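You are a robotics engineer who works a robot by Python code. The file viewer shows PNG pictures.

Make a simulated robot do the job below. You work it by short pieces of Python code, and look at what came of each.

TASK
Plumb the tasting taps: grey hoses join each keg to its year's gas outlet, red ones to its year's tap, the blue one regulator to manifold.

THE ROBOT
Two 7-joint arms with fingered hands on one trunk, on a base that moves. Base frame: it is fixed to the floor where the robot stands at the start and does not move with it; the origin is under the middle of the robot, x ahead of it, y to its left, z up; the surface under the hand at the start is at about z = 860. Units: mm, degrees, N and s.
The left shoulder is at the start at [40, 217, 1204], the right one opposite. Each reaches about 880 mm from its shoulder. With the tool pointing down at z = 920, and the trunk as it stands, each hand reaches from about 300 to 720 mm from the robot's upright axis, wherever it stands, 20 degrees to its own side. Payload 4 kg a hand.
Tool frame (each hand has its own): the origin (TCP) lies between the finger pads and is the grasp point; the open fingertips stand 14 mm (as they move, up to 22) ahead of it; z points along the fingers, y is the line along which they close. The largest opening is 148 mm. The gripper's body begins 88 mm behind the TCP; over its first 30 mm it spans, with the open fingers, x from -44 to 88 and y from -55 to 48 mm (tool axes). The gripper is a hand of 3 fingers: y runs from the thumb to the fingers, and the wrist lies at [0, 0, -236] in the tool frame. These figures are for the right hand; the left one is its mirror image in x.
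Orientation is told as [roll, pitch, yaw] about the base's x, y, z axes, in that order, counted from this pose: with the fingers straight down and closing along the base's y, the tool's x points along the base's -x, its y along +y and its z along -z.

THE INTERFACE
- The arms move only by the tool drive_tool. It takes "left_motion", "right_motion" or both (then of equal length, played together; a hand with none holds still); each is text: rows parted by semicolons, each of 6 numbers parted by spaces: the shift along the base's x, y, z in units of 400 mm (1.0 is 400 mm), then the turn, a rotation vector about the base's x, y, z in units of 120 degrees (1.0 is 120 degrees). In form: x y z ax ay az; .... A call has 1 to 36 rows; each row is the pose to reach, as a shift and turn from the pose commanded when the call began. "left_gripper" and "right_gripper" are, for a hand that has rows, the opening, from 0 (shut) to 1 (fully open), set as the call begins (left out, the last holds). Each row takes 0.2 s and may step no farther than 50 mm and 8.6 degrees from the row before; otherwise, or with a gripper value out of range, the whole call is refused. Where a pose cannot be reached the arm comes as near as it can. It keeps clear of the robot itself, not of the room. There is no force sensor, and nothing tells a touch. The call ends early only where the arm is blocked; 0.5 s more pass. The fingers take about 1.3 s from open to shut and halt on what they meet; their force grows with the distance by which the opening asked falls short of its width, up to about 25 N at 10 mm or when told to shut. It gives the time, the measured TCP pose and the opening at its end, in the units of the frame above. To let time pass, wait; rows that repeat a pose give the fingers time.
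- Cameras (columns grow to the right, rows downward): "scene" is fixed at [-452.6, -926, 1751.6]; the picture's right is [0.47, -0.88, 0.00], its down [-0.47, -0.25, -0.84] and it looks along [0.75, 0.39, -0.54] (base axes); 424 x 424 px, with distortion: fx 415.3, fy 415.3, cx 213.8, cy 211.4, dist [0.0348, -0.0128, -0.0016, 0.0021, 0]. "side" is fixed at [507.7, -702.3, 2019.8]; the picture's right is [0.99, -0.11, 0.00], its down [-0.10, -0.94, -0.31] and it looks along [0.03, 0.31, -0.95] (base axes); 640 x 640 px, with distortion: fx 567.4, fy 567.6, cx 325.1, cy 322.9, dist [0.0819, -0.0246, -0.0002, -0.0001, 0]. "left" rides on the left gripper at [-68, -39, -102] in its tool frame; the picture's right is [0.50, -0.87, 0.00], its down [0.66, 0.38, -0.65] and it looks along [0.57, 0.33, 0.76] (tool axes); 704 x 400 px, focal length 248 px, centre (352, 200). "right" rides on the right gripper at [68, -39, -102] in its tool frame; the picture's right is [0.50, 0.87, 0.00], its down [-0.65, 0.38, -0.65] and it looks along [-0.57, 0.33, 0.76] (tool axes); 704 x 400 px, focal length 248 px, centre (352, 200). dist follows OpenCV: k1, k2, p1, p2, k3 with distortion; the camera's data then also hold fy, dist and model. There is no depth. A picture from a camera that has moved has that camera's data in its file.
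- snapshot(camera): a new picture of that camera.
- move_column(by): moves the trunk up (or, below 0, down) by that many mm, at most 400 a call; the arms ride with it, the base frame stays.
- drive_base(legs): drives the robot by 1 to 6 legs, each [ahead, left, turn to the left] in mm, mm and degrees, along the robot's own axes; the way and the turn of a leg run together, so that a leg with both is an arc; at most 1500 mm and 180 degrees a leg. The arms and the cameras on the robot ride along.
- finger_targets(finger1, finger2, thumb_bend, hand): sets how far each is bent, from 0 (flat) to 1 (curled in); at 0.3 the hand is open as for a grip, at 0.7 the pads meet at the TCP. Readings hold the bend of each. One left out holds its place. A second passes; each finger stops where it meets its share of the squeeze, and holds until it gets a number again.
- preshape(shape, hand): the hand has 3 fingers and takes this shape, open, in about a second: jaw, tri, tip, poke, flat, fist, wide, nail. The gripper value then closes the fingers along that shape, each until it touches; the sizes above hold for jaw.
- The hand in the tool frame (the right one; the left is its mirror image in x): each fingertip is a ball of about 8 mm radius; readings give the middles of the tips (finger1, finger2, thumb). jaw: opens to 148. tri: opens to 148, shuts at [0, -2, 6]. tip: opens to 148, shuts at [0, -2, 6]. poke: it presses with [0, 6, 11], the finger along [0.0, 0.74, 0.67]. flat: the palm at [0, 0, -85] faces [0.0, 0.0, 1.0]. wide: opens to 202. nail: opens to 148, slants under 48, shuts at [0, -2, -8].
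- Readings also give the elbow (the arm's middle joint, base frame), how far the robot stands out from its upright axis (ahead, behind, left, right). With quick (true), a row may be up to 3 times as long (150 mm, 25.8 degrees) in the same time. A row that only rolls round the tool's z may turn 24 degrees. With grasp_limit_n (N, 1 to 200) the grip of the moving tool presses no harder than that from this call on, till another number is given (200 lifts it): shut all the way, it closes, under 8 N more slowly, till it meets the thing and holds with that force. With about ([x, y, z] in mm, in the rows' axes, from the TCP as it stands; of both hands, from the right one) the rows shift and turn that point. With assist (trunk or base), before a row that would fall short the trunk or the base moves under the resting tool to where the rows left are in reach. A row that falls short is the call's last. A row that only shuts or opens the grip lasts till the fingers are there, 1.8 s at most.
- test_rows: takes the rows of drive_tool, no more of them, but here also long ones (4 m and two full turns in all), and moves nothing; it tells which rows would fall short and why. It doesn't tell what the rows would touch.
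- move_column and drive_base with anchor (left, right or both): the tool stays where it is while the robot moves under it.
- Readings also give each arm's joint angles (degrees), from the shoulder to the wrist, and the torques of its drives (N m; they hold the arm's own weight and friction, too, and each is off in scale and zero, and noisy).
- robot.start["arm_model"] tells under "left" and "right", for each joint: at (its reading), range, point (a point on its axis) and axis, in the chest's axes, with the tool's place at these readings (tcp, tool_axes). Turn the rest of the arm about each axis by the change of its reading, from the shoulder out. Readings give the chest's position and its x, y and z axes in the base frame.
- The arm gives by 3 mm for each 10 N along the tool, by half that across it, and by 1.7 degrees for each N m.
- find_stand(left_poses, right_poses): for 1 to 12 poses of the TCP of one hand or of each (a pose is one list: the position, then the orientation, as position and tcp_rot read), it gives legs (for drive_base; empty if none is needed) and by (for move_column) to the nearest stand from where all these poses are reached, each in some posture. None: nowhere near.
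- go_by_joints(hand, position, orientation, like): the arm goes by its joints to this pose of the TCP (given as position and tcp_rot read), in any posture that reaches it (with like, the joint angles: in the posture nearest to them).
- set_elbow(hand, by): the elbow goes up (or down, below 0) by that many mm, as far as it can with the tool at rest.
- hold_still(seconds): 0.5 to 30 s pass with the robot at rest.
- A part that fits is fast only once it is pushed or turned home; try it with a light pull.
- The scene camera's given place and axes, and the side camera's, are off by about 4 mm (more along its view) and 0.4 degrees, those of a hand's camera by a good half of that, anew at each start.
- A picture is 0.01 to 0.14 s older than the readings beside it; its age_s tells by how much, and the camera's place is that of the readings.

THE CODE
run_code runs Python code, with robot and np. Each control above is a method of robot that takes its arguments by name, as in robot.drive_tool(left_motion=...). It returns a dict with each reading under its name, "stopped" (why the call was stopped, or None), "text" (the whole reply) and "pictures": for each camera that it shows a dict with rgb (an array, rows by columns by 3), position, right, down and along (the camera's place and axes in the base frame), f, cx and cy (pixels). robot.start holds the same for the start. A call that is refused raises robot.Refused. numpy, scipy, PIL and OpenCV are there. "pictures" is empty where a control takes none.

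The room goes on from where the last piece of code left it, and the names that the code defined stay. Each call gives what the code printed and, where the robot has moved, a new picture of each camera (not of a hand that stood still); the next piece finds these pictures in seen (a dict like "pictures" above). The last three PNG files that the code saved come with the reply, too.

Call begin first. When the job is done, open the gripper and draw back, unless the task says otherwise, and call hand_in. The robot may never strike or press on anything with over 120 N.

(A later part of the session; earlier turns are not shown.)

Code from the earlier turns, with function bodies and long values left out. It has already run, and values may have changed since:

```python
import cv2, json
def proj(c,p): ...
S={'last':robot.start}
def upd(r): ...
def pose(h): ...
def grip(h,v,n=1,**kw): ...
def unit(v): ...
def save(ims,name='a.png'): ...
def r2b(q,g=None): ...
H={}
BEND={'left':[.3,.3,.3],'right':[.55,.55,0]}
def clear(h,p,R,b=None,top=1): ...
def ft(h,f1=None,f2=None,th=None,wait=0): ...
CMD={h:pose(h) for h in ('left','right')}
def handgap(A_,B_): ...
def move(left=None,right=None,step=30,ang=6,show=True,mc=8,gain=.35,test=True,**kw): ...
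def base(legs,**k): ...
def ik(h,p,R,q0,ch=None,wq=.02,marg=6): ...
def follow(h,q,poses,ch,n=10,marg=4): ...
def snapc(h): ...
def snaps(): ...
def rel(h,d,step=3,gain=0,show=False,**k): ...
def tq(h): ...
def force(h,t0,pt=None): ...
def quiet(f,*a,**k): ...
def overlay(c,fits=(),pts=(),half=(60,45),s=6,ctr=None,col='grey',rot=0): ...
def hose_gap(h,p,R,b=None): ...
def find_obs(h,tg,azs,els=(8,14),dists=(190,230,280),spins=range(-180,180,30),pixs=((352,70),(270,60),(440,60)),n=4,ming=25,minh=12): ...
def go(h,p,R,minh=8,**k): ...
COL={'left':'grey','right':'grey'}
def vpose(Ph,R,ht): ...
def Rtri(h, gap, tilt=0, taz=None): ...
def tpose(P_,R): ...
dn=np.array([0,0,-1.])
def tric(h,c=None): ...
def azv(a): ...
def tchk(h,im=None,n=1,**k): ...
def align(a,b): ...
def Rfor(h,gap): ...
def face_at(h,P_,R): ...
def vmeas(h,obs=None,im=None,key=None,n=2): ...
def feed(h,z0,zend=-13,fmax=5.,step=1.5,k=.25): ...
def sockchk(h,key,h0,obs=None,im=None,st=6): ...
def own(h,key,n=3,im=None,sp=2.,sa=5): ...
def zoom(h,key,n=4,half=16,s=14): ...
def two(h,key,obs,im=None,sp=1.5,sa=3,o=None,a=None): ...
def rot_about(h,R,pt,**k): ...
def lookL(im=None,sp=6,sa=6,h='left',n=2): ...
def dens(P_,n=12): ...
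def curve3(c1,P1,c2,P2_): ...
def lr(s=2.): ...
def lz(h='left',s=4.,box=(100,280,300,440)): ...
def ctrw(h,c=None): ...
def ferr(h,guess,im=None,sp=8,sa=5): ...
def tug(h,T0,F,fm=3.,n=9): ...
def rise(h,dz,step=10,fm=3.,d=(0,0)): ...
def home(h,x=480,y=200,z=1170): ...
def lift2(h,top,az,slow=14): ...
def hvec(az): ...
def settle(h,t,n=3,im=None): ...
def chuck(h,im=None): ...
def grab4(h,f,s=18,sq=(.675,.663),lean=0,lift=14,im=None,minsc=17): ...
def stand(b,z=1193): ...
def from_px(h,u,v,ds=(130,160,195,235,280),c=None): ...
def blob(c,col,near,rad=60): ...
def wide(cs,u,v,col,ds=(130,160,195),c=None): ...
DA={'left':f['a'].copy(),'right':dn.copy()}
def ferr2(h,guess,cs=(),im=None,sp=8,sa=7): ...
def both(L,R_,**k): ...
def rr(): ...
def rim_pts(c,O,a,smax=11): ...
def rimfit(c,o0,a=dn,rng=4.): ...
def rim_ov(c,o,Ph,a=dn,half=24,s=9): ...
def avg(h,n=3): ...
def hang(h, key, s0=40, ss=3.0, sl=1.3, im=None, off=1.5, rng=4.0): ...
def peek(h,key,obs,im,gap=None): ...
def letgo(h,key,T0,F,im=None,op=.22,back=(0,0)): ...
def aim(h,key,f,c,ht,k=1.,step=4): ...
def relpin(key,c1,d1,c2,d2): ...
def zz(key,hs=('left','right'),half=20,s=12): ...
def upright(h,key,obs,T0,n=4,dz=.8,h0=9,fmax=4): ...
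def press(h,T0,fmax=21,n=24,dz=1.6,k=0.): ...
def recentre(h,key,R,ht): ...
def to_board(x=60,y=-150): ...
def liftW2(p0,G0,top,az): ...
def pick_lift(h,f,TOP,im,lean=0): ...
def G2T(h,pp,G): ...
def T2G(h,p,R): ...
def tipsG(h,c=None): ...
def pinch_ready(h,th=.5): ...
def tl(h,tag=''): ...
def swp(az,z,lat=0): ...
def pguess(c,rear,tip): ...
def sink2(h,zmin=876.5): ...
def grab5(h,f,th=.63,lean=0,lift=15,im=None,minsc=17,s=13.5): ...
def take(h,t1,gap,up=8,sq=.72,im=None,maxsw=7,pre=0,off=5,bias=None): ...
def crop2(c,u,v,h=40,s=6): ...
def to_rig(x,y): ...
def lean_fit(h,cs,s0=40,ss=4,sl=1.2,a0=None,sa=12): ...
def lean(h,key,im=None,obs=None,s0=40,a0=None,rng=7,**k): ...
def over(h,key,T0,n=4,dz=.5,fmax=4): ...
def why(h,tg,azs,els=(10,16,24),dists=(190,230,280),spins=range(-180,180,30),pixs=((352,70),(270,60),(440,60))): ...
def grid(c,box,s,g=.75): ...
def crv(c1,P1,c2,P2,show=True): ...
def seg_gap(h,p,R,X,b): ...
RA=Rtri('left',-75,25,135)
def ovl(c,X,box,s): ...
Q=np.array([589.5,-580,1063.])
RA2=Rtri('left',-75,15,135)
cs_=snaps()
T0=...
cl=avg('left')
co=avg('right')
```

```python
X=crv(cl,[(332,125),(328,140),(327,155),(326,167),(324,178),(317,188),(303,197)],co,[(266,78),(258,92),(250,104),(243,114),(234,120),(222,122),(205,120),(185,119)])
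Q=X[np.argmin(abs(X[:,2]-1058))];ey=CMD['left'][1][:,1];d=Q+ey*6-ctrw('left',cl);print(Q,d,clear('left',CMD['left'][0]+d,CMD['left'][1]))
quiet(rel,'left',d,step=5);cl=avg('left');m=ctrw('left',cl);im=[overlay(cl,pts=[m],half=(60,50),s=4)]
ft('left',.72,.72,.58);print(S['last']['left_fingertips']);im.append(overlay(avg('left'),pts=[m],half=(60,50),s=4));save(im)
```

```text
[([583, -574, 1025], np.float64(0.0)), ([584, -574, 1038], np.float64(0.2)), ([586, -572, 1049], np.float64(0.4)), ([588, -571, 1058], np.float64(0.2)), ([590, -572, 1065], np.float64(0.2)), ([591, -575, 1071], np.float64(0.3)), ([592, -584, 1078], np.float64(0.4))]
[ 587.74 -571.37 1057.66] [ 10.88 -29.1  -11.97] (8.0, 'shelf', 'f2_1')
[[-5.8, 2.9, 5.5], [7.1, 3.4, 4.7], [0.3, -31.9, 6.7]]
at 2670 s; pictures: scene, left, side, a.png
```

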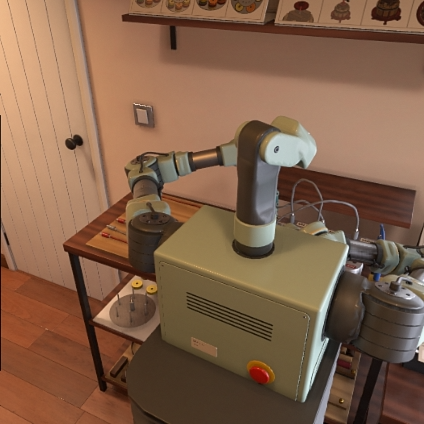

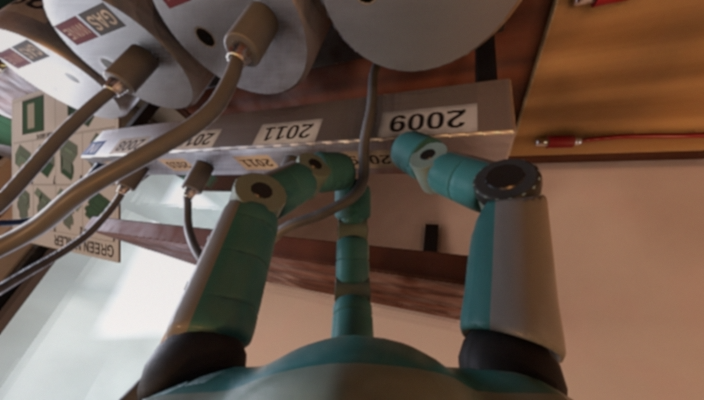

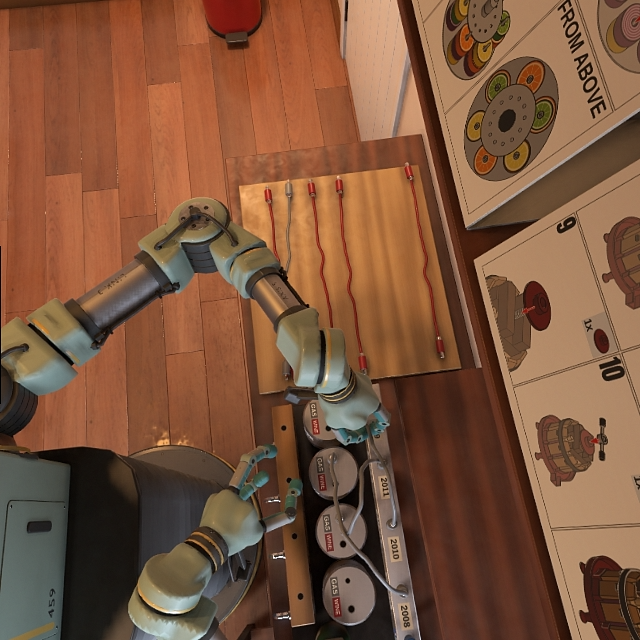

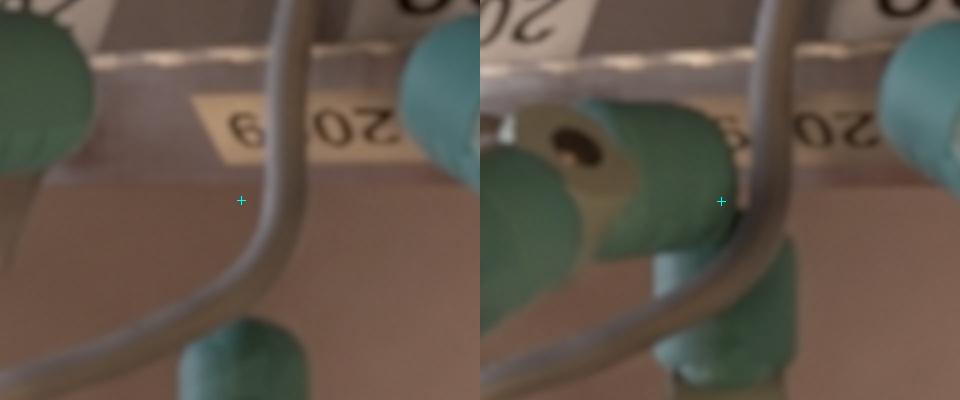

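```python
ft('left',None,None,.668);BEND['left']=[.7,.7,.66];print(S['last']['left_fingertips'])
RA2=Rtri('left',-75,12,160);im=[]
move(left=tpose([582,-580,1115],RA2),step=4,ang=1.2,show=False,mc=3)
for z in (1140,1160,1180):
    T0=tq('left');move(left=tpose([579,-578,z],RA2),step=3,ang=1,show=False,mc=3);print(z,force('left',T0).round(1));im.append(lz('left',s=1.7,box=(0,260,240,440)))
save(im)
```

```text
[[-5.8, 2.9, 5.5], [7.1, 3.4, 4.7], [-0.1, -17.3, 6.9]]
1140 [ 0.7 -0.5 -0.1]
[[-6, 3, 6], [6, 3, 4], [0, -17, 7]]
1160 [-0.  -0.4 -0.5]
[[-6, 3, 6], [6, 4, 4], [0, -17, 7]]
1180 [-0.1 -1.5 -1.3]
[[-5, 5, 6], [7, 6, 6], [0, -16, 6]]
at 2681 s; pictures: scene, left, side, a.png
```

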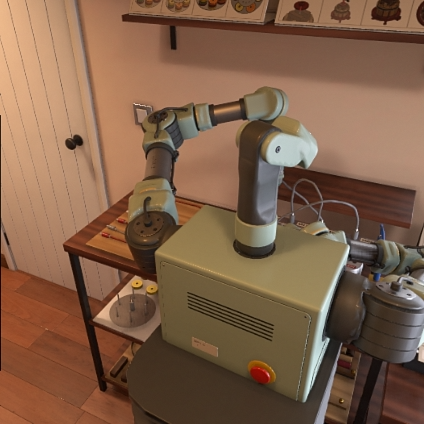

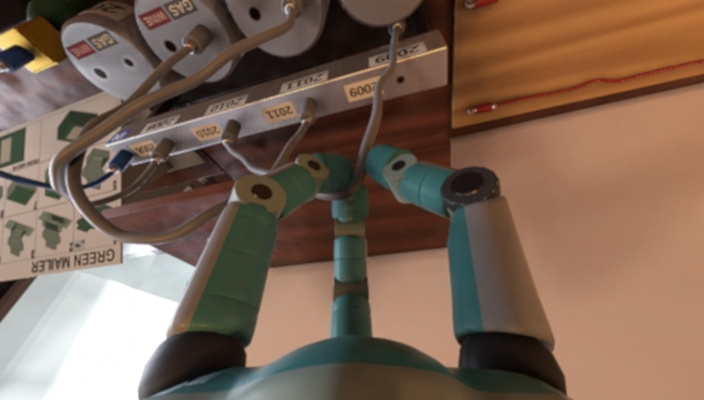

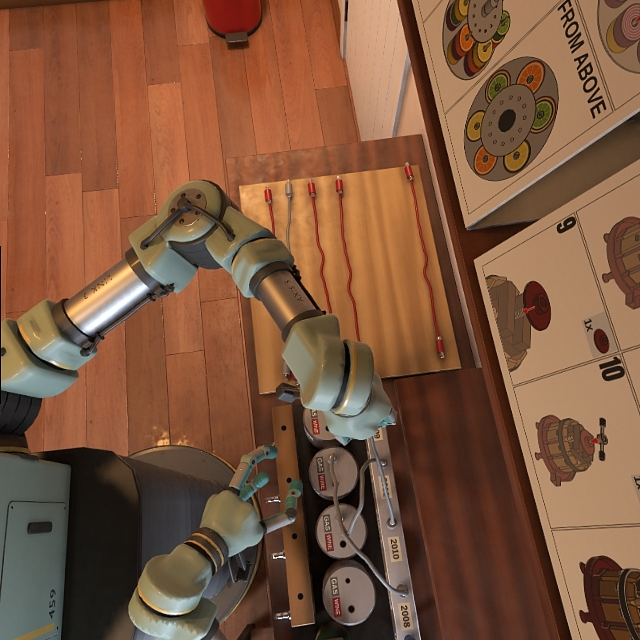

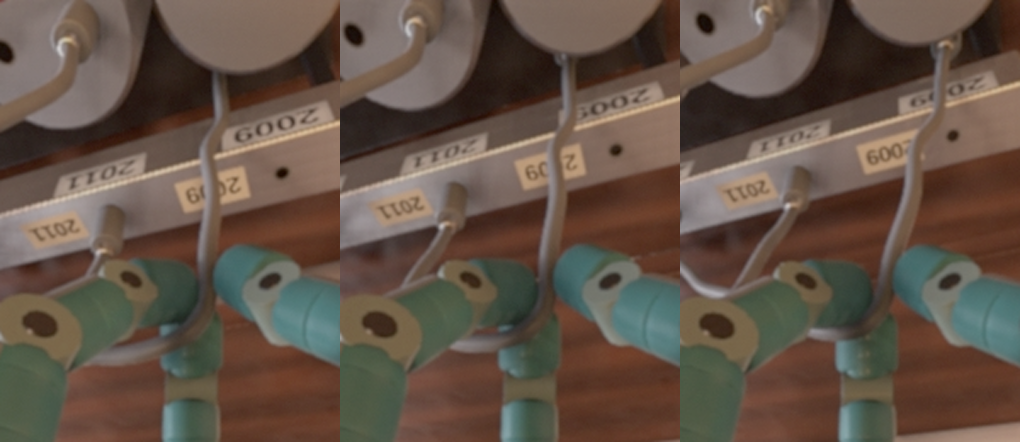

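```python
quiet(rel,'left',[0,0,-8],step=2);ft('left',None,None,.55);BEND['left']=[.7,.7,.55];im=[lz('left',s=1.7,box=(0,260,240,480))]
for z in (1190,1205):
    T0=tq('left');move(left=tpose([574,-578,z],RA2),step=3,ang=1,show=False,mc=3);print(z,force('left',T0).round(1));im.append(lz('left',s=1.7,box=(0,260,240,480)))
save(im)
```

```text
[[-6, 2, 5], [7, 4, 5], [0, -34, 7]]
1190 [ 0.9 -2.6 -2.2]
[[-8, 6, 6], [7, 5, 6], [0, -36, 6]]
1205 [-0.6 -0.3 -1.3]
[[-11, 10, 7], [6, 4, 5], [0, -36, 6]]
at 2687 s; pictures: scene, left, side, a.png
```

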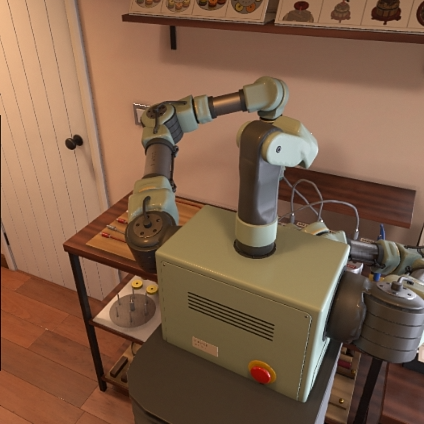

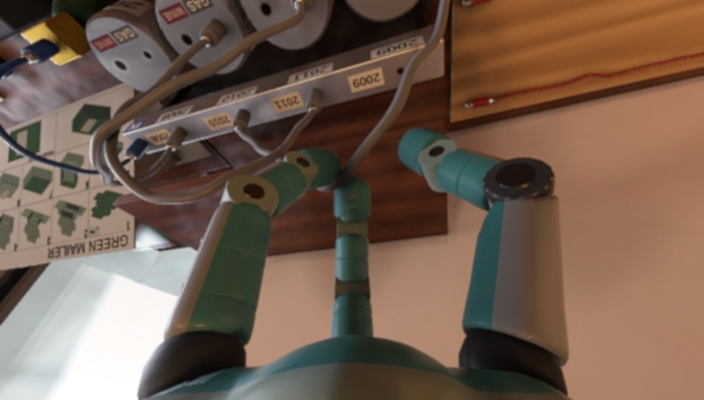

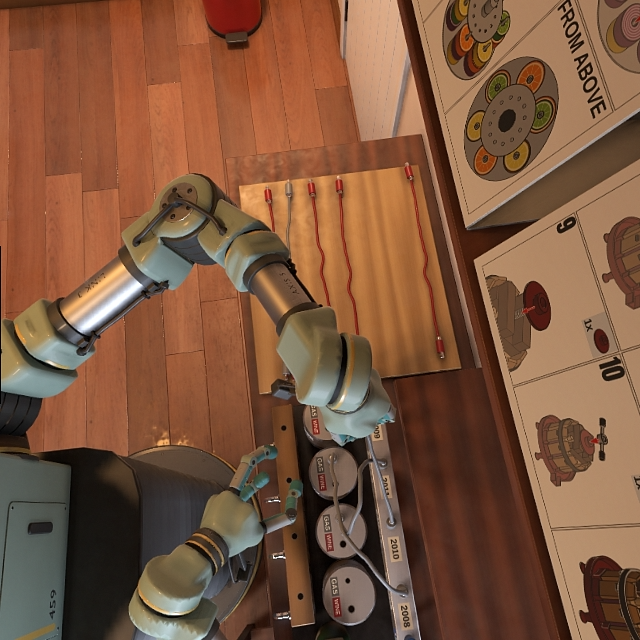

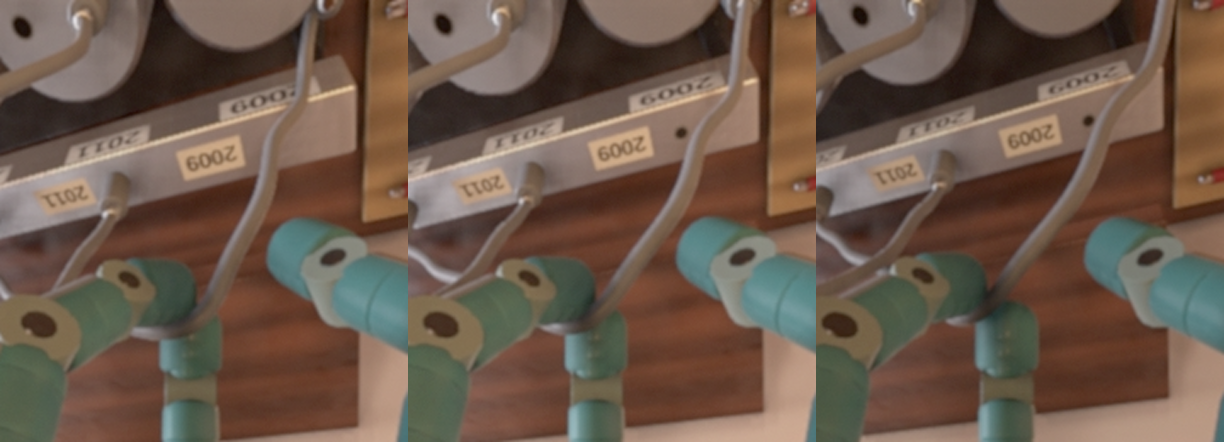

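```python
quiet(rel,'left',[-4,-6,-20],step=3);print(S['last']['left_fingertips']);upd(robot.hold_still(seconds=1))
co=snapc('right');cl=snapc('left');cs_=snaps();save([grid(co,(0,260,200,480),2.4),grid(cl,(0,260,240,500),2.4)]);print(ctrw('left'))
```

```text
[[-10.2, 6.5, 7.3], [7.7, 1.0, 4.0], [-0.2, -36.1, 6.0]]
[ 570.47 -582.94 1186.83]
at 2692 s; pictures: scene, left, side, a.png
```

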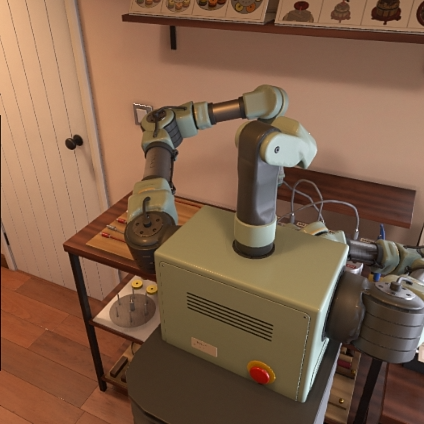

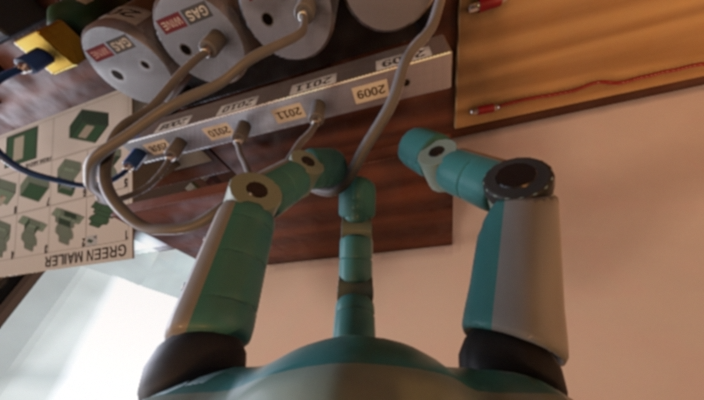

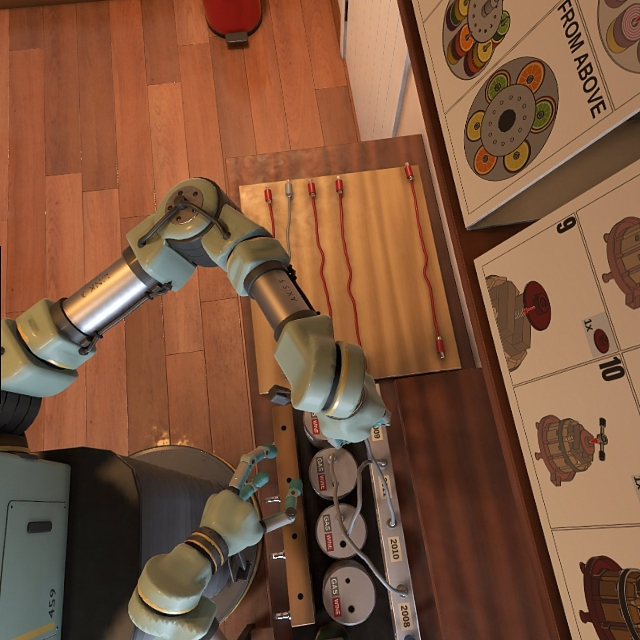

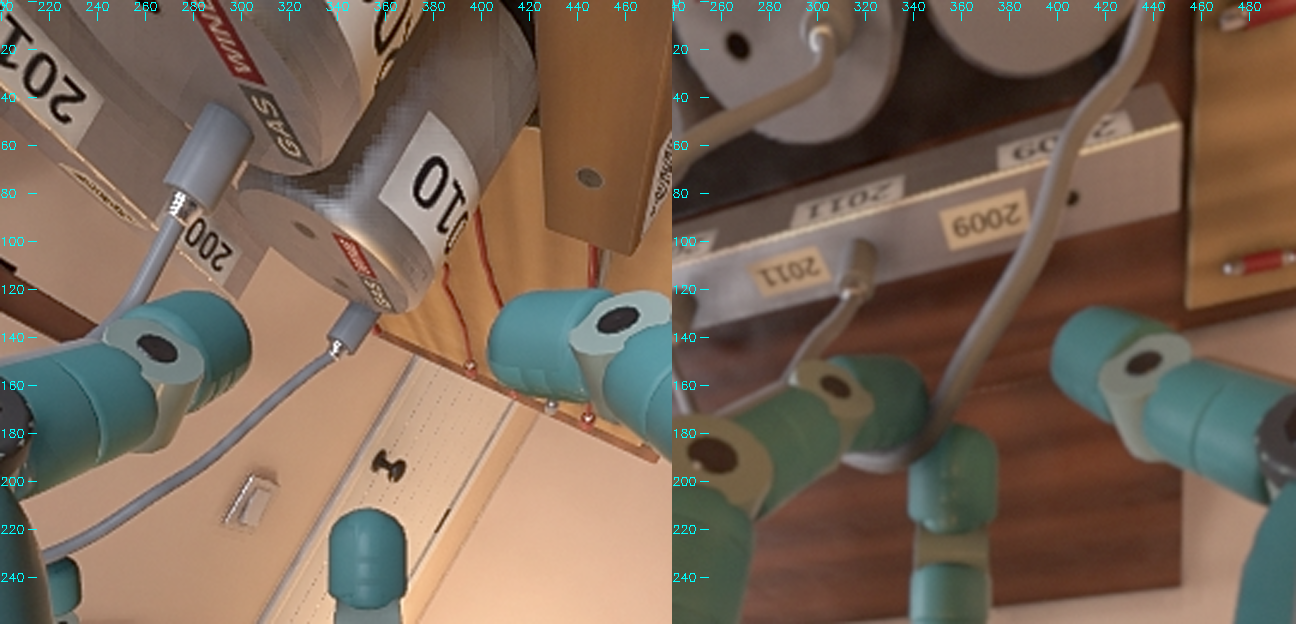

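```python
COL['right']='grey';t,c=from_px('right',340,143,ds=(230,260,290,320,350),c=co)
X=crv(cl,[(437,5),(425,30),(408,50),(395,90),(375,130)],co,[(338,145),(322,158),(305,175),(288,191),(268,203),(245,218),(220,230)])
P1=r2b(H['G1']);q0=S['last']['right_joint angles']
for g in (0,20,40,60,100,120):
    hg=g if g<90 else g-120
    for ti in (32,38):
        R=Rtri('right',g,ti,hg+180);T=tpose(t+[0,0,8],R);T1=tpose(t+[0,0,8]-hvec(hg)*50,R)
        q,e=follow('right',q0,[T1,T],None)
        print(g,ti,np.round(q),round(e,1),clear('right',*T,b=[.53]*3),round(handgap(CMD['left'],T)),round(hose_gap('right',*T)))
for by in (-726,-600,-480):
  for g in (-50,-35,55,70):
    T=vpose(P1,Rtri('right',g,0),33);q,e=ik('right',*T,[85,24,-82,91,105,-75,22],stand((34,by),1265));print(by,g,np.round(q),round(e,1),clear('right',*T,b=[.68]*3))
```

```text
from_px [ 563.7 -430.6 1019.6] sc 27 D 373
[([534, -521, 1086], np.float64(0.0)), ([537, -532, 1110], np.float64(0.1)), ([539, -543, 1125], np.float64(0.1)), ([547, -554, 1149], np.float64(0.5)), ([555, -566, 1167], np.float64(2.9))]
0 32 [ 85. -19. -90.  73.  80. -94. 120.] 56.4 (21.3, 'man', 'f2_2') 56 128
0 38 [ 82. -19. -90.  76.  73. -97. 123.] 57.2 (22.8, 'man', 'f2_2') 68 126
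20 32 [ 85. -19. -90.  71.  79. -87.  98.] 28.9 (26.4, 'man', 'f2_1') 15 126
20 38 [ 83. -19. -90.  74.  72. -89. 102.] 23.3 (26.5, 'man', 'f2_1') 25 122
40 32 [ 86. -19. -90.  66.  84. -78.  72.] 6.0 (20.9, 'keg', 'f3_1') -19 109
40 38 [ 73. -19. -76.  71.  67. -90.  72.] 0.0 (17.1, 'keg', 'f3_1') -11 100
60 32 [ 74. -19. -70.  62.  81. -87.  40.] 0.0 (9.7, 'keg', 'f3_1') -23 69
60 38 [ 65. -18. -61.  69.  70. -89.  39.] 0.0 (4.5, 'keg', 'f3_1') -15 57
100 32 [  86.  -19.  -90.   72.   84. -100.   19.] 95.3 (25.7, 'man', 'f3_2') 92 127
100 38 [  84.  -19.  -90.   75.   79. -103.   22.] 100.7 (27.6, 'man', 'f3_2') 102 129
120 32 [ 85. -19. -90.  73.  80. -94.  -0.] 56.4 (21.3, 'man', 'f3_2') 56 111
120 38 [ 82. -19. -90.  76.  73. -97.   3.] 57.1 (22.8, 'man', 'f3_2') 68 112
-726 -50 [  92.  -17.  -90.   58.  125. -105.  158.] 15.9 (24.9, 'keg', 'f1_2')
-726 -35 [  92.  -17.  -90.   58.  125. -105.  143.] 15.9 (24.9, 'keg', 'f1_2')
-726 55 [  92.  -17.  -90.   58.  125. -105.   53.] 15.9 (24.9, 'keg', 'f1_2')
-726 70 [  92.  -17.  -90.   58.  125. -105.   38.] 15.9 (24.9, 'keg', 'f1_2')
-600 -50 [ 113.   -6. -124.   79.  145.  -74.  140.] 0.0 (24.9, 'keg', 'f1_2')
-600 -35 [ 111.   -5. -120.   79.  141.  -78.  128.] 0.0 (24.9, 'keg', 'f1_2')
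-600 55 [ 100.   -0. -102.   79.  131.  -97.   51.] 0.0 (24.9, 'keg', 'f1_2')
-600 70 [ 98.   0. -99.  79. 130. -99.  38.] 0.0 (24.9, 'keg', 'f1_2')
-480 -50 [ 117.   10. -129.   95.  138.  -68.  135.] 0.0 (24.9, 'keg', 'f1_2')
-480 -35 [ 114.   12. -124.   95.  135.  -73.  125.] 0.0 (24.9, 'keg', 'f1_2')
-480 55 [ 101.   18. -104.   95.  129.  -95.   48.] 0.0 (24.9, 'keg', 'f1_2')
-480 70 [  99.   18. -101.   95.  128.  -97.   35.] 0.0 (24.9, 'keg', 'f1_2')
at 2692 s; pictures: none, as the robot has not moved
```

```python
quiet(rel,'right',[-12,0,0],step=6)
p0=pose('left')[0]
for i in range(2):
    base([[0,100,0]],anchor='left');print(pose('left')[0]-p0,S['last']['left_fingertips'])
rr()
```

```text
base [34.8, -630.4, 0.1] None
[-0.6 -2.   0.5] [[-10.2, 6.5, 7.3], [7.7, 1.0, 4.0], [-0.2, -36.1, 6.0]]
base [33.7, -528.5, -0.3] None
[-1.  -3.6 -0.9] [[-10.2, 6.5, 7.3], [7.7, 1.0, 4.0], [-0.2, -36.1, 6.0]]
  left [ 569. -586. 1186.] r [12.1  7.8 36.1] [109, 6, -88, 80, 133, -110, 36]
  right [ 426. -434. 1072.] r [35.5 36.8 35.9] [69, 15, -83, 143, 61, -111, 8]
at 2702 s; pictures: scene, right, left, side
```

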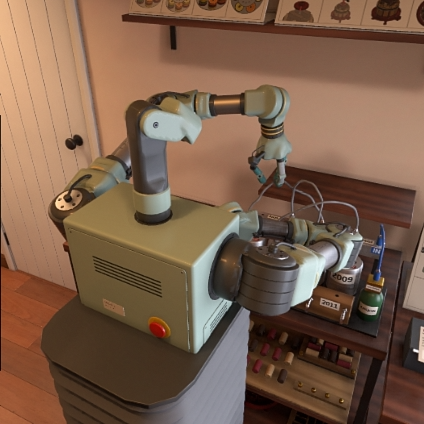

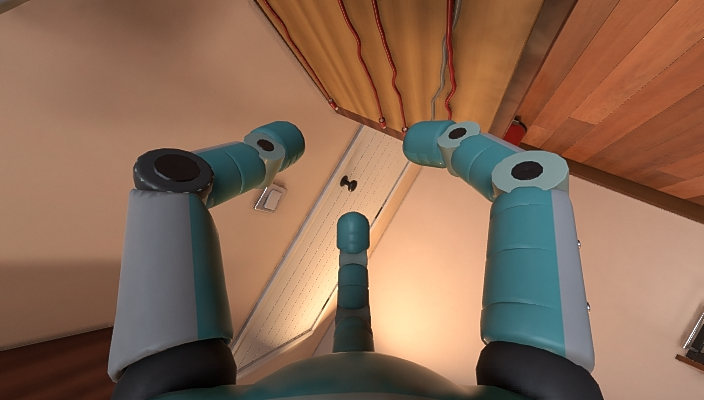

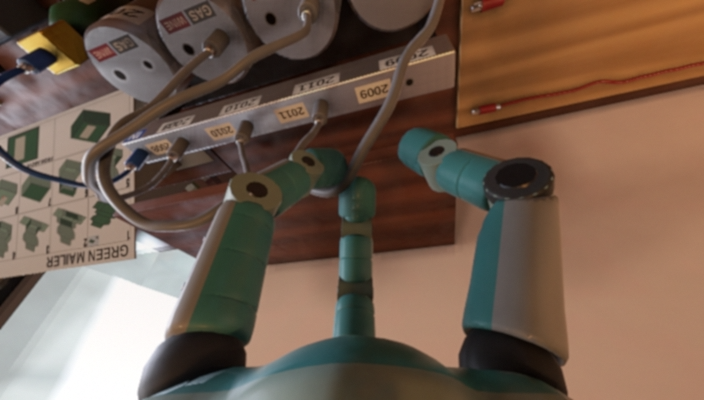

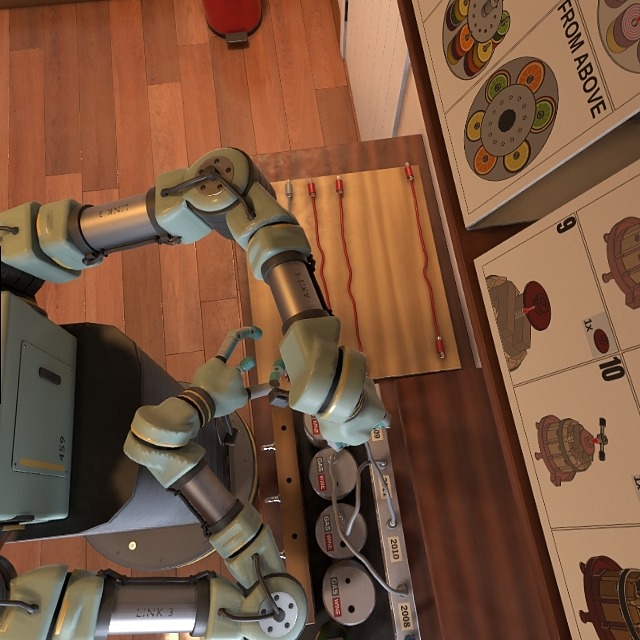

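```python
tg=np.array([533,-492,1035.]);q0=S['last']['right_joint angles']
for g in (-10,0,15):
    R=Rtri('right',g,38);T=tpose(tg+[0,0,8],R);T1=tpose(tg+[0,0,14]-hvec(g)*60,R)
    q,e=follow('right',q0,[T1,T],None);print(g,np.round(q),round(e,1),clear('right',*T1,b=[.55]*3),clear('right',*T,b=[.55]*3),round(handgap(CMD['left'],T)),round(handgap(CMD['left'],T1)))
g=0;R=Rtri('right',g,38);T1=tpose(tg+[0,0,20]-hvec(g)*62,R)
move(right=T1,step=12,ang=6,show=False,mc=5);upd(robot.hold_still(seconds=.5))
im=[];DA['right']=unit([0,.2,-1]);t1,f,c=ferr2('right',tg,im=im,sp=12,sa=7);im.append(overlay(c,pts=[tg],half=(110,100),s=2,ctr=(352,170)));save(im)
```

```text
-10 [  32.  -19.  -39.  114.   43. -160.  104.] 43.6 (44.5, 'keg', 'f2_2') (12.4, 'keg', 'f3_2') 51 98
0 [  80.    8.  -85.  116.   95. -135.  149.] 16.3 (44.0, 'keg', 'f2_2') (9.3, 'keg', 'f3_2') 36 83
15 [  65.   10.  -68.  120.   88. -138.  123.] 15.5 (34.0, 'keg', 'f3_2') (5.9, 'keg', 'f3_2') 15 63
  top [ 524.4 -505.2 1036.9] tool [-14.9  33.4  52.8] a [-0.04  0.23 -0.97] sc 26 t 2707.9
at 2708 s; pictures: scene, right, side, a.png
```

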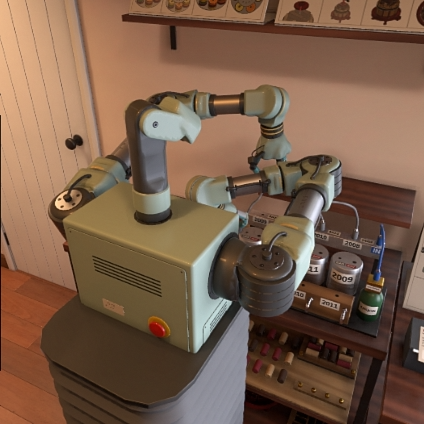

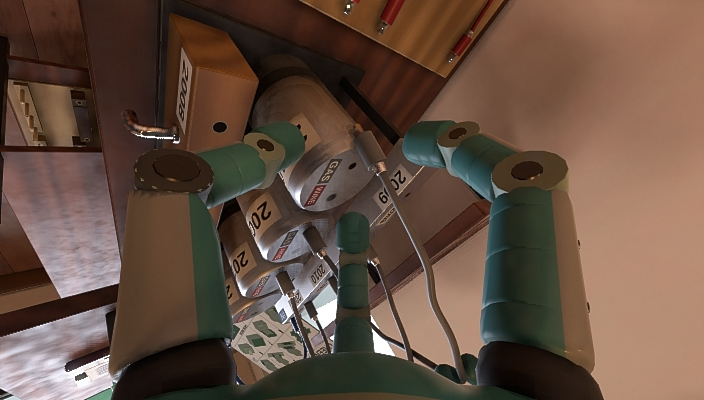

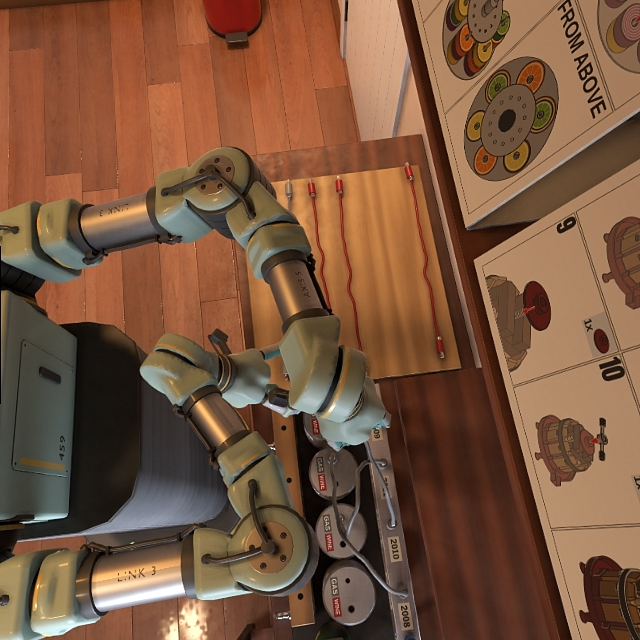

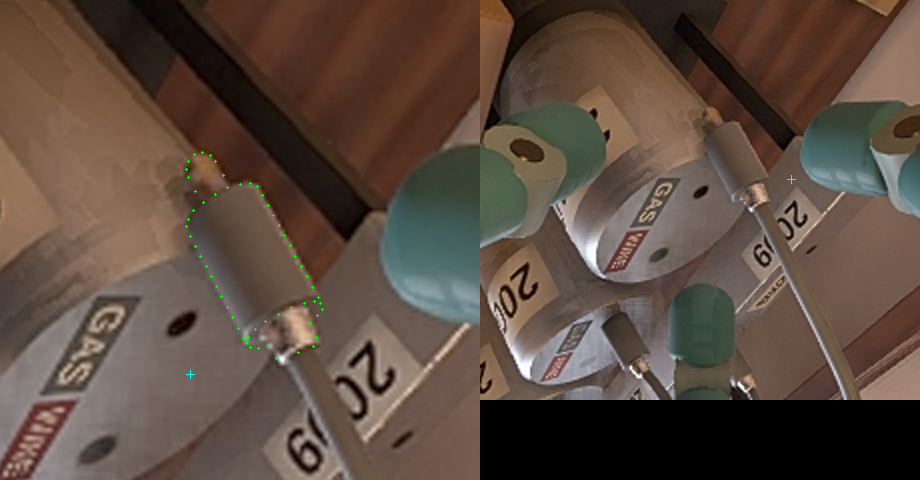

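```python
grip('right',.33);BEND['right']=[.575]*3
T=(CMD['right'][0]+t1-DA['right']*8-ctrw('right'),CMD['right'][1]);print(clear('right',*T),round(handgap(CMD['left'],T)),follow('right',S['last']['right_joint angles'],[T],None))
rel('right',(T[0]-CMD['right'][0])*.55+[0,0,3],step=8)
im=[];t1,f,c=ferr2('right',t1,im=im,sp=5,sa=5)
ok=take('right',t1,0,up=8,off=4,im=im);rr();save(im)
```

```text
(10.9, 'keg', 'f3_2') 33 (array([  87.98,   10.08,  -92.96,  119.61,   94.25, -124.81,  150.56]), np.float64(0.004222499342531179))
  top [ 522.8 -503.7 1037.4] tool [-5.2 10.8 30.6] a [-0.02  0.21 -0.98] sc 29 t 2710.1
  OFF right [-3.53  0.01 -1.26] 0.4
  top [ 522.4 -505.9 1036.7] tool [-1.7 -1.7 13.6] a [-0.02  0.26 -0.97] sc 30 t 2711.2
  top [ 520.2 -504.2 1037.6] tool [ 0.2 -3.1 11.4] a [ 0.03  0.23 -0.97] sc 30 t 2711.7
  top [ 520.1 -504.2 1037.6] tool [ 0.2 -3.2 11.4] a [ 0.03  0.23 -0.97] sc 30 t 2712.2
  swing [2.3 1.7 0.9]
  trim [-0.1  1.3 -0.5]
[[12, 7, 7], [-28, 16, 6], [1, -14, 6]]
  chuck r [11.1  9.6  9. ]
[[10, 4, 6], [-8, 5, 6], [0, -9, 6]]
  left [ 569. -586. 1185.] r [12.1  6.4 36.1] [109, 6, -88, 80, 134, -110, 36]
  right [ 521. -502. 1044.] r [11.1  9.6  9. ] [90, 8, -94, 120, 96, -125, 153]
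at 2716 s; pictures: scene, right, side, a.png
```

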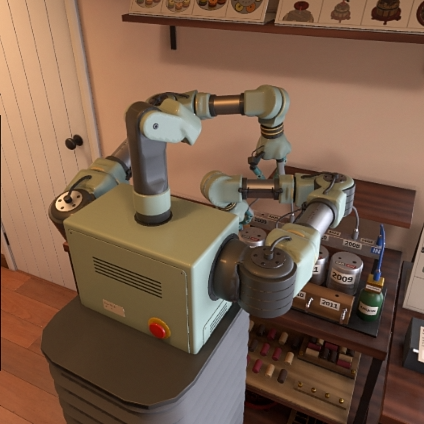

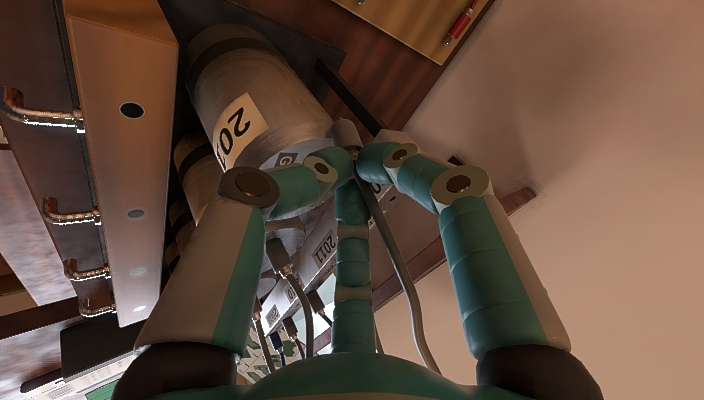

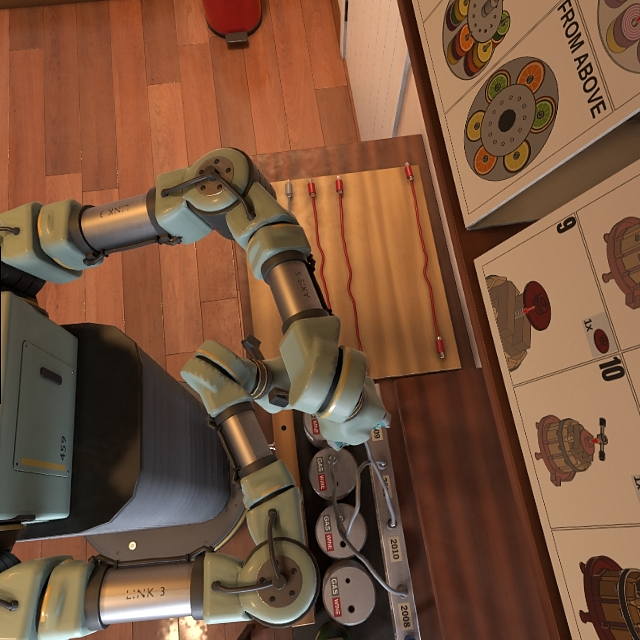

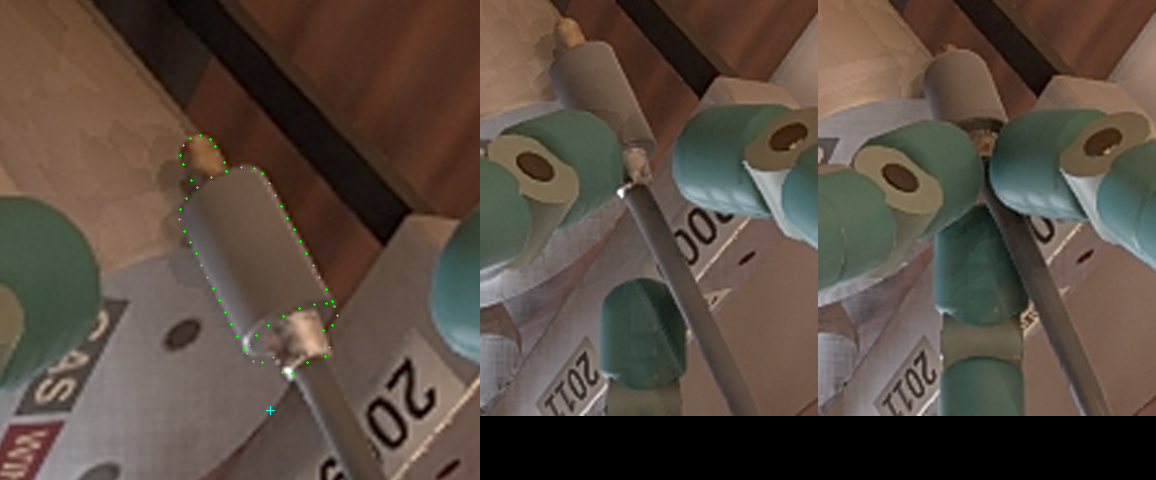

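```python
grip('left',.5);BEND['left']=[.51]*3;rr()
move(left=(CMD['left'][0]+[0,5,70],None),step=10,show=False,mc=3)
im=[lz('left',s=1.5,box=(0,400,150,550))]
move(left=tpose([570,-330,1250],Rtri('left',-75,25)),step=20,show=False,mc=3);rr();save(im)
```

```text
left [ 569. -586. 1185.] r [45.2 45.7 44.9] [109, 6, -88, 80, 134, -110, 36]
  right [ 521. -502. 1043.] r [11.1  9.7  9. ] [89, 8, -94, 120, 96, -125, 153]
[[-39, 23, 6], [40, 23, 6], [0, -45, 5]]
  left [ 570. -329. 1250.] r [45.2 45.7 44.9] [106, 45, -76, 86, 151, -115, 11]
  right [ 520. -501. 1044.] r [11.1  9.7  9. ] [89, 8, -94, 120, 96, -125, 153]
at 2726 s; pictures: scene, left, side, a.png
```

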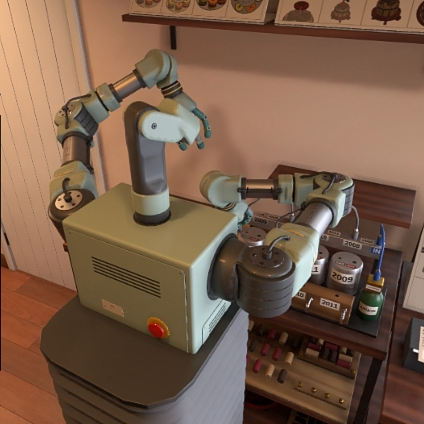

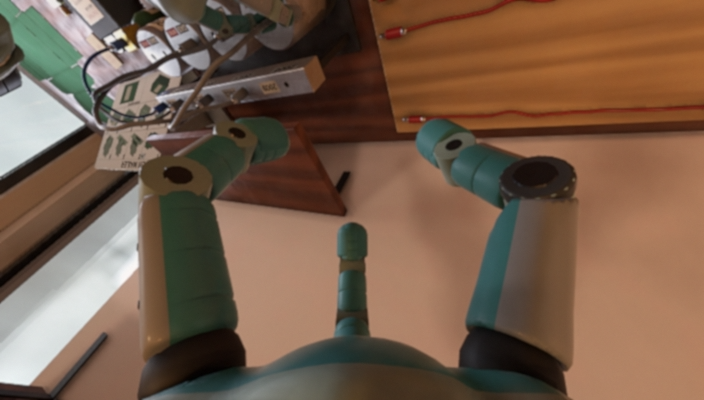

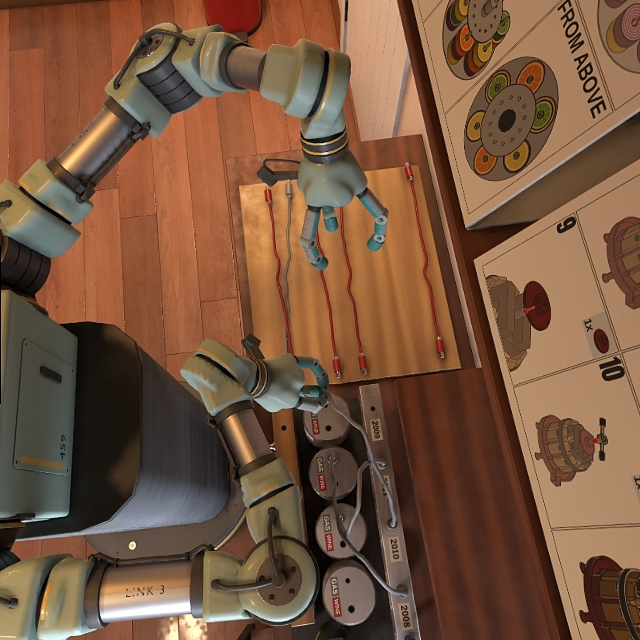

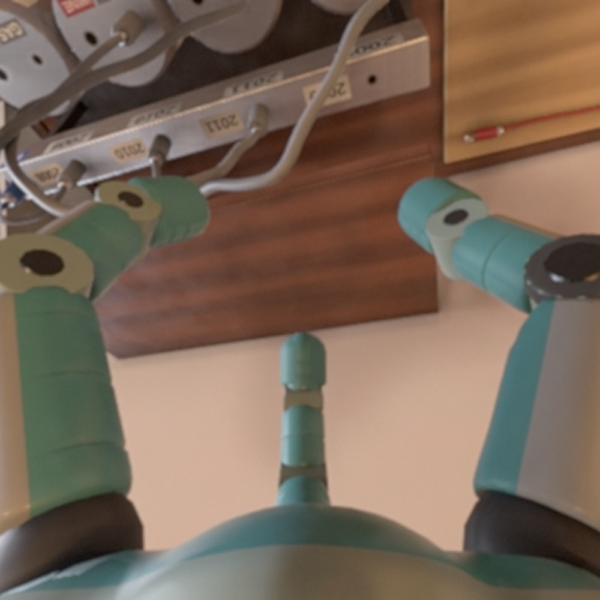

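```python
q0=S['last']['right_joint angles'];PG=r2b(H['G1'])
for g in (-20,-35,-50):
  for ti in (5,15):
    T0_=tpose([521,-500,1085],Rtri('right',g*.4,25));T=tpose(PG+[-3,-8,74],Rtri('right',g,ti));T2=vpose(PG,Rtri('right',g,0),33)
    q,e=follow('right',q0,[T0_,T],None);q2,e2=follow('right',q,[T2],None);print(g,ti,np.round(q),round(e,1),np.round(q2),round(e2,1),round(hose_gap('right',*T2)),round(handgap(CMD['left'],T)))
```

```text
-20 5 [  95.   13.  -85.   96.  131. -119.  143.] 0.0 [  89.   12.  -84.   91.  129. -118.  139.] 0.0 42 87
-20 15 [  97.   12.  -88.  103.  124. -120.  151.] 0.0 [  89.   12.  -84.   91.  129. -118.  139.] 0.0 42 96
-35 5 [  97.   12.  -88.   95.  132. -117.  157.] 0.0 [  90.   12.  -86.   91.  129. -115.  152.] 0.0 41 77
-35 15 [ 100.    9.  -92.   99.  127. -119.  164.] 0.0 [  90.   12.  -86.   91.  129. -115.  152.] 0.0 41 79
-50 5 [ 101.   11.  -93.   93.  133. -112.  168.] 0.0 [  94.   12.  -91.   91.  129. -109.  164.] 0.0 46 77
-50 15 [ 111.    5. -106.   95.  131. -103.  168.] 0.0 [ 101.   11. -101.   91.  130.  -97.  158.] 0.0 46 65
at 2726 s; pictures: none, as the robot has not moved
```

```python
move(right=tpose([521,-500,1085],Rtri('right',-14,25)),step=6,ang=3,show=False,mc=3)
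move(right=tpose(PG+[0,-8,74],Rtri('right',-35,5)),step=6,ang=3,show=False,mc=3);rr()
c=avg('right');save([overlay(c,pts=[PG],half=(40,40),s=7,ctr=(345,135))])
res=find_obs('left',PG+[0,0,12],azs=(-30,-45,-60,-75,-90),els=(14,20),dists=(150,180,220))
```

```text
left [ 570. -329. 1250.] r [45.2 45.7 44.9] [106, 45, -74, 86, 151, -116, 12]
  right [ 523. -530. 1082.] r [11.8  8.7  9. ] [97, 11, -87, 94, 132, -118, 157]
(-75, 14, 150, 120, (270, 60)) [ 576.09 -469.88 1019.21] [ 58.  40. -59.  95. 120. -64. -13.] hose 113
(-60, 14, 150, 120, (270, 60)) [ 560.73 -457.66 1019.21] [ 55.  47. -62. 111.  93. -51.  13.] hose 118
(-75, 20, 150, 90, (270, 60)) [ 560.17 -463.07  993.34] [ 61.  40. -68.  88. 135. -68.   4.] hose 119
(-75, 14, 150, 90, (270, 60)) [ 560.96 -466.02  988.56] [ 57.  40. -64.  86. 138. -66.  -4.] hose 120
at 2732 s; pictures: scene, right, side, a.png
```

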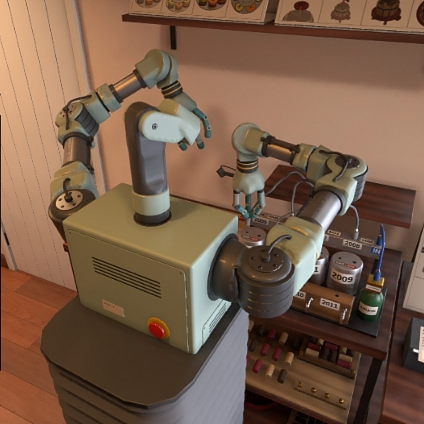

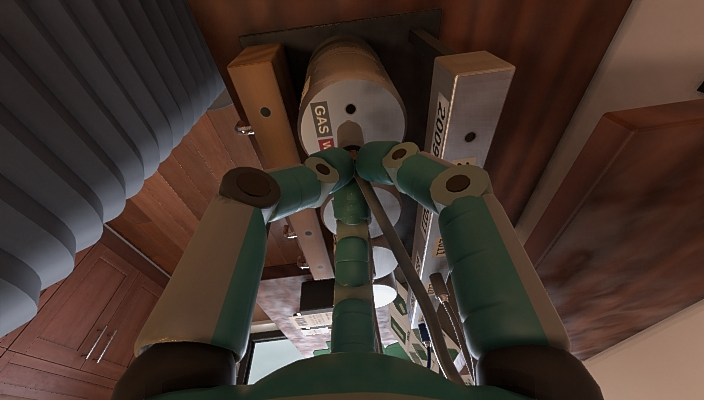

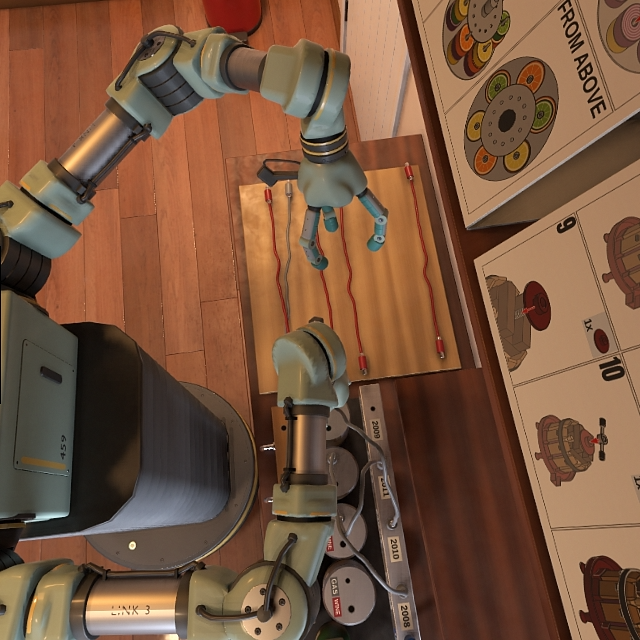

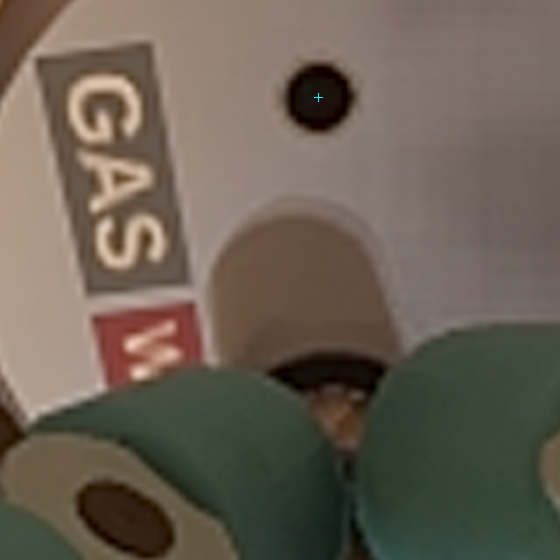

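```python
x=res[1];po,Ro=x[6],x[7];grip('left',.38);BEND['left']=[.55]*3
go('left',po+[-10,110,20],Ro,step=20);go('left',po,Ro,step=12);upd(robot.hold_still(seconds=1))
im=[];c,o,e=hang('right','G1',s0=40,im=im,rng=7)
a=unit(o-ctrw('right',c));c,f,e=two('right','G1','left',im,o=o,a=a,sp=1.5,sa=4);save(im)
```

```text
G1 tip [-2.8 -3.9 17.5] s 42.0 lat [-0.2  0.7] sc 0.44 holes 4 [-3.   1.5 -0.6]
no holes
   G1 tip [-2.7 -5.2 13.6] a [ 0.02  0.   -1.  ] sc 17 s 46.0 lat [-1.3 -1.8 -0.1] holes 4 None [[11, 4, 7], [-8, 4, 7], [0, -9, 6]]
at 2742 s; pictures: scene, left, side, a.png
```

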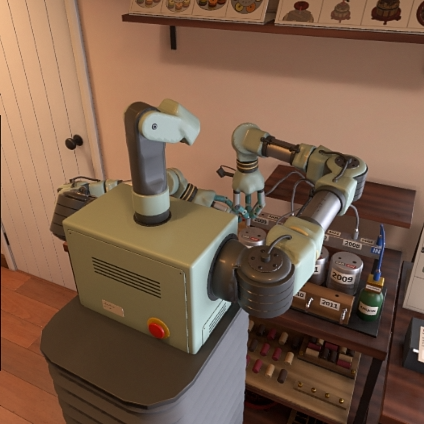

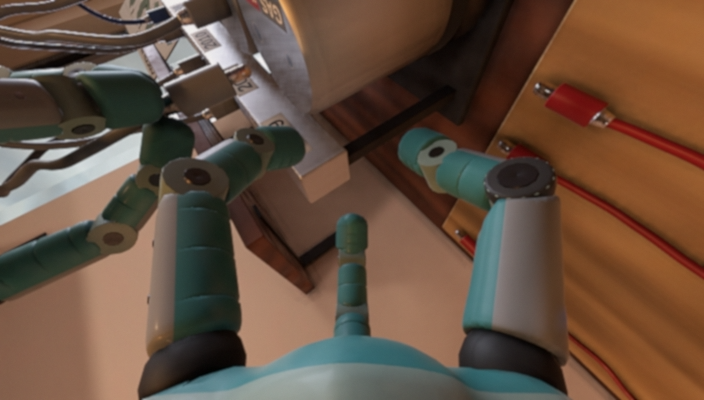

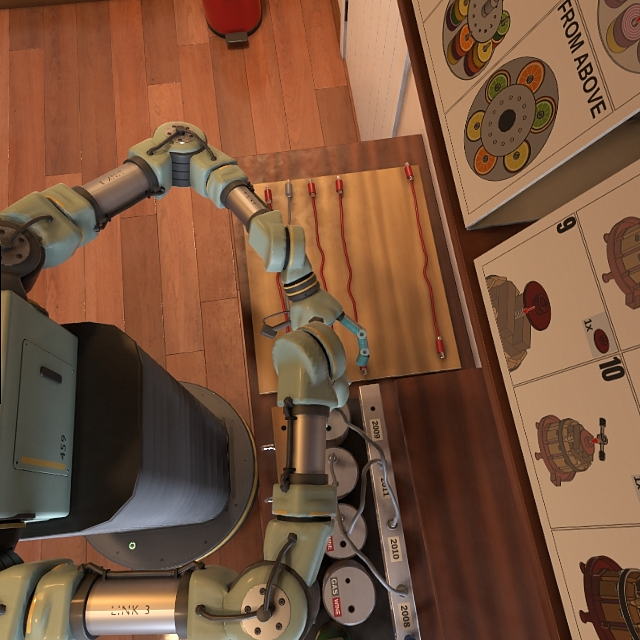

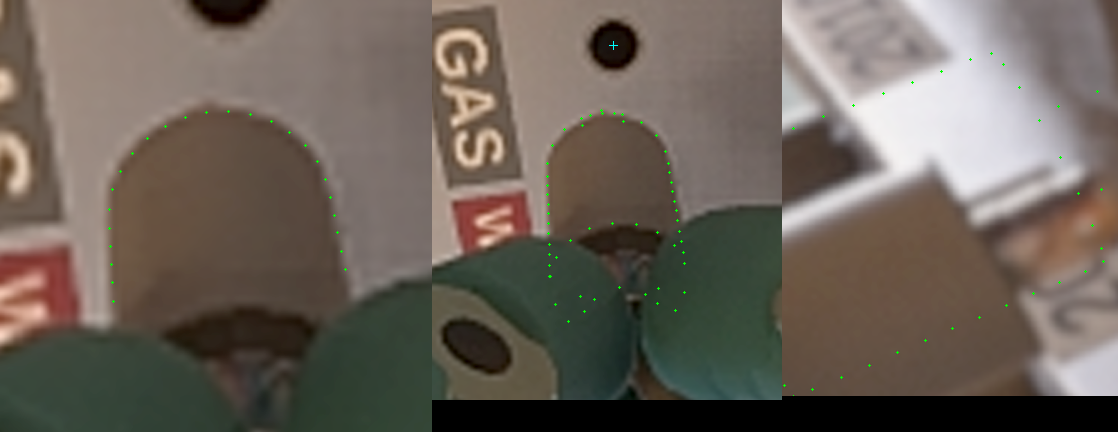

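```python
cl=snapc('left');cr=snapc('right');o_raw=o-c['d'];print(c['d'])
x=grid(cl,(0,140,150,330),5,g=.7)
for P_,col in ((PG,(0,255,255)),(PG-c['d'],(255,255,0)),(r2b(H['W1'])-c['d'],(255,255,0)),(o_raw,(0,255,0)),(o_raw+dn*10,(0,255,0)),(ctrw('right'),(255,0,0))):
    uv=proj(cl,P_);cv2.circle(x,(int((uv[0]-150+.5)*5),int((uv[1]+.5)*5)),3,col,-1)
save([x])
```

```text
[-3.04  1.46 -0.59]
at 2742 s; pictures: a.png
```

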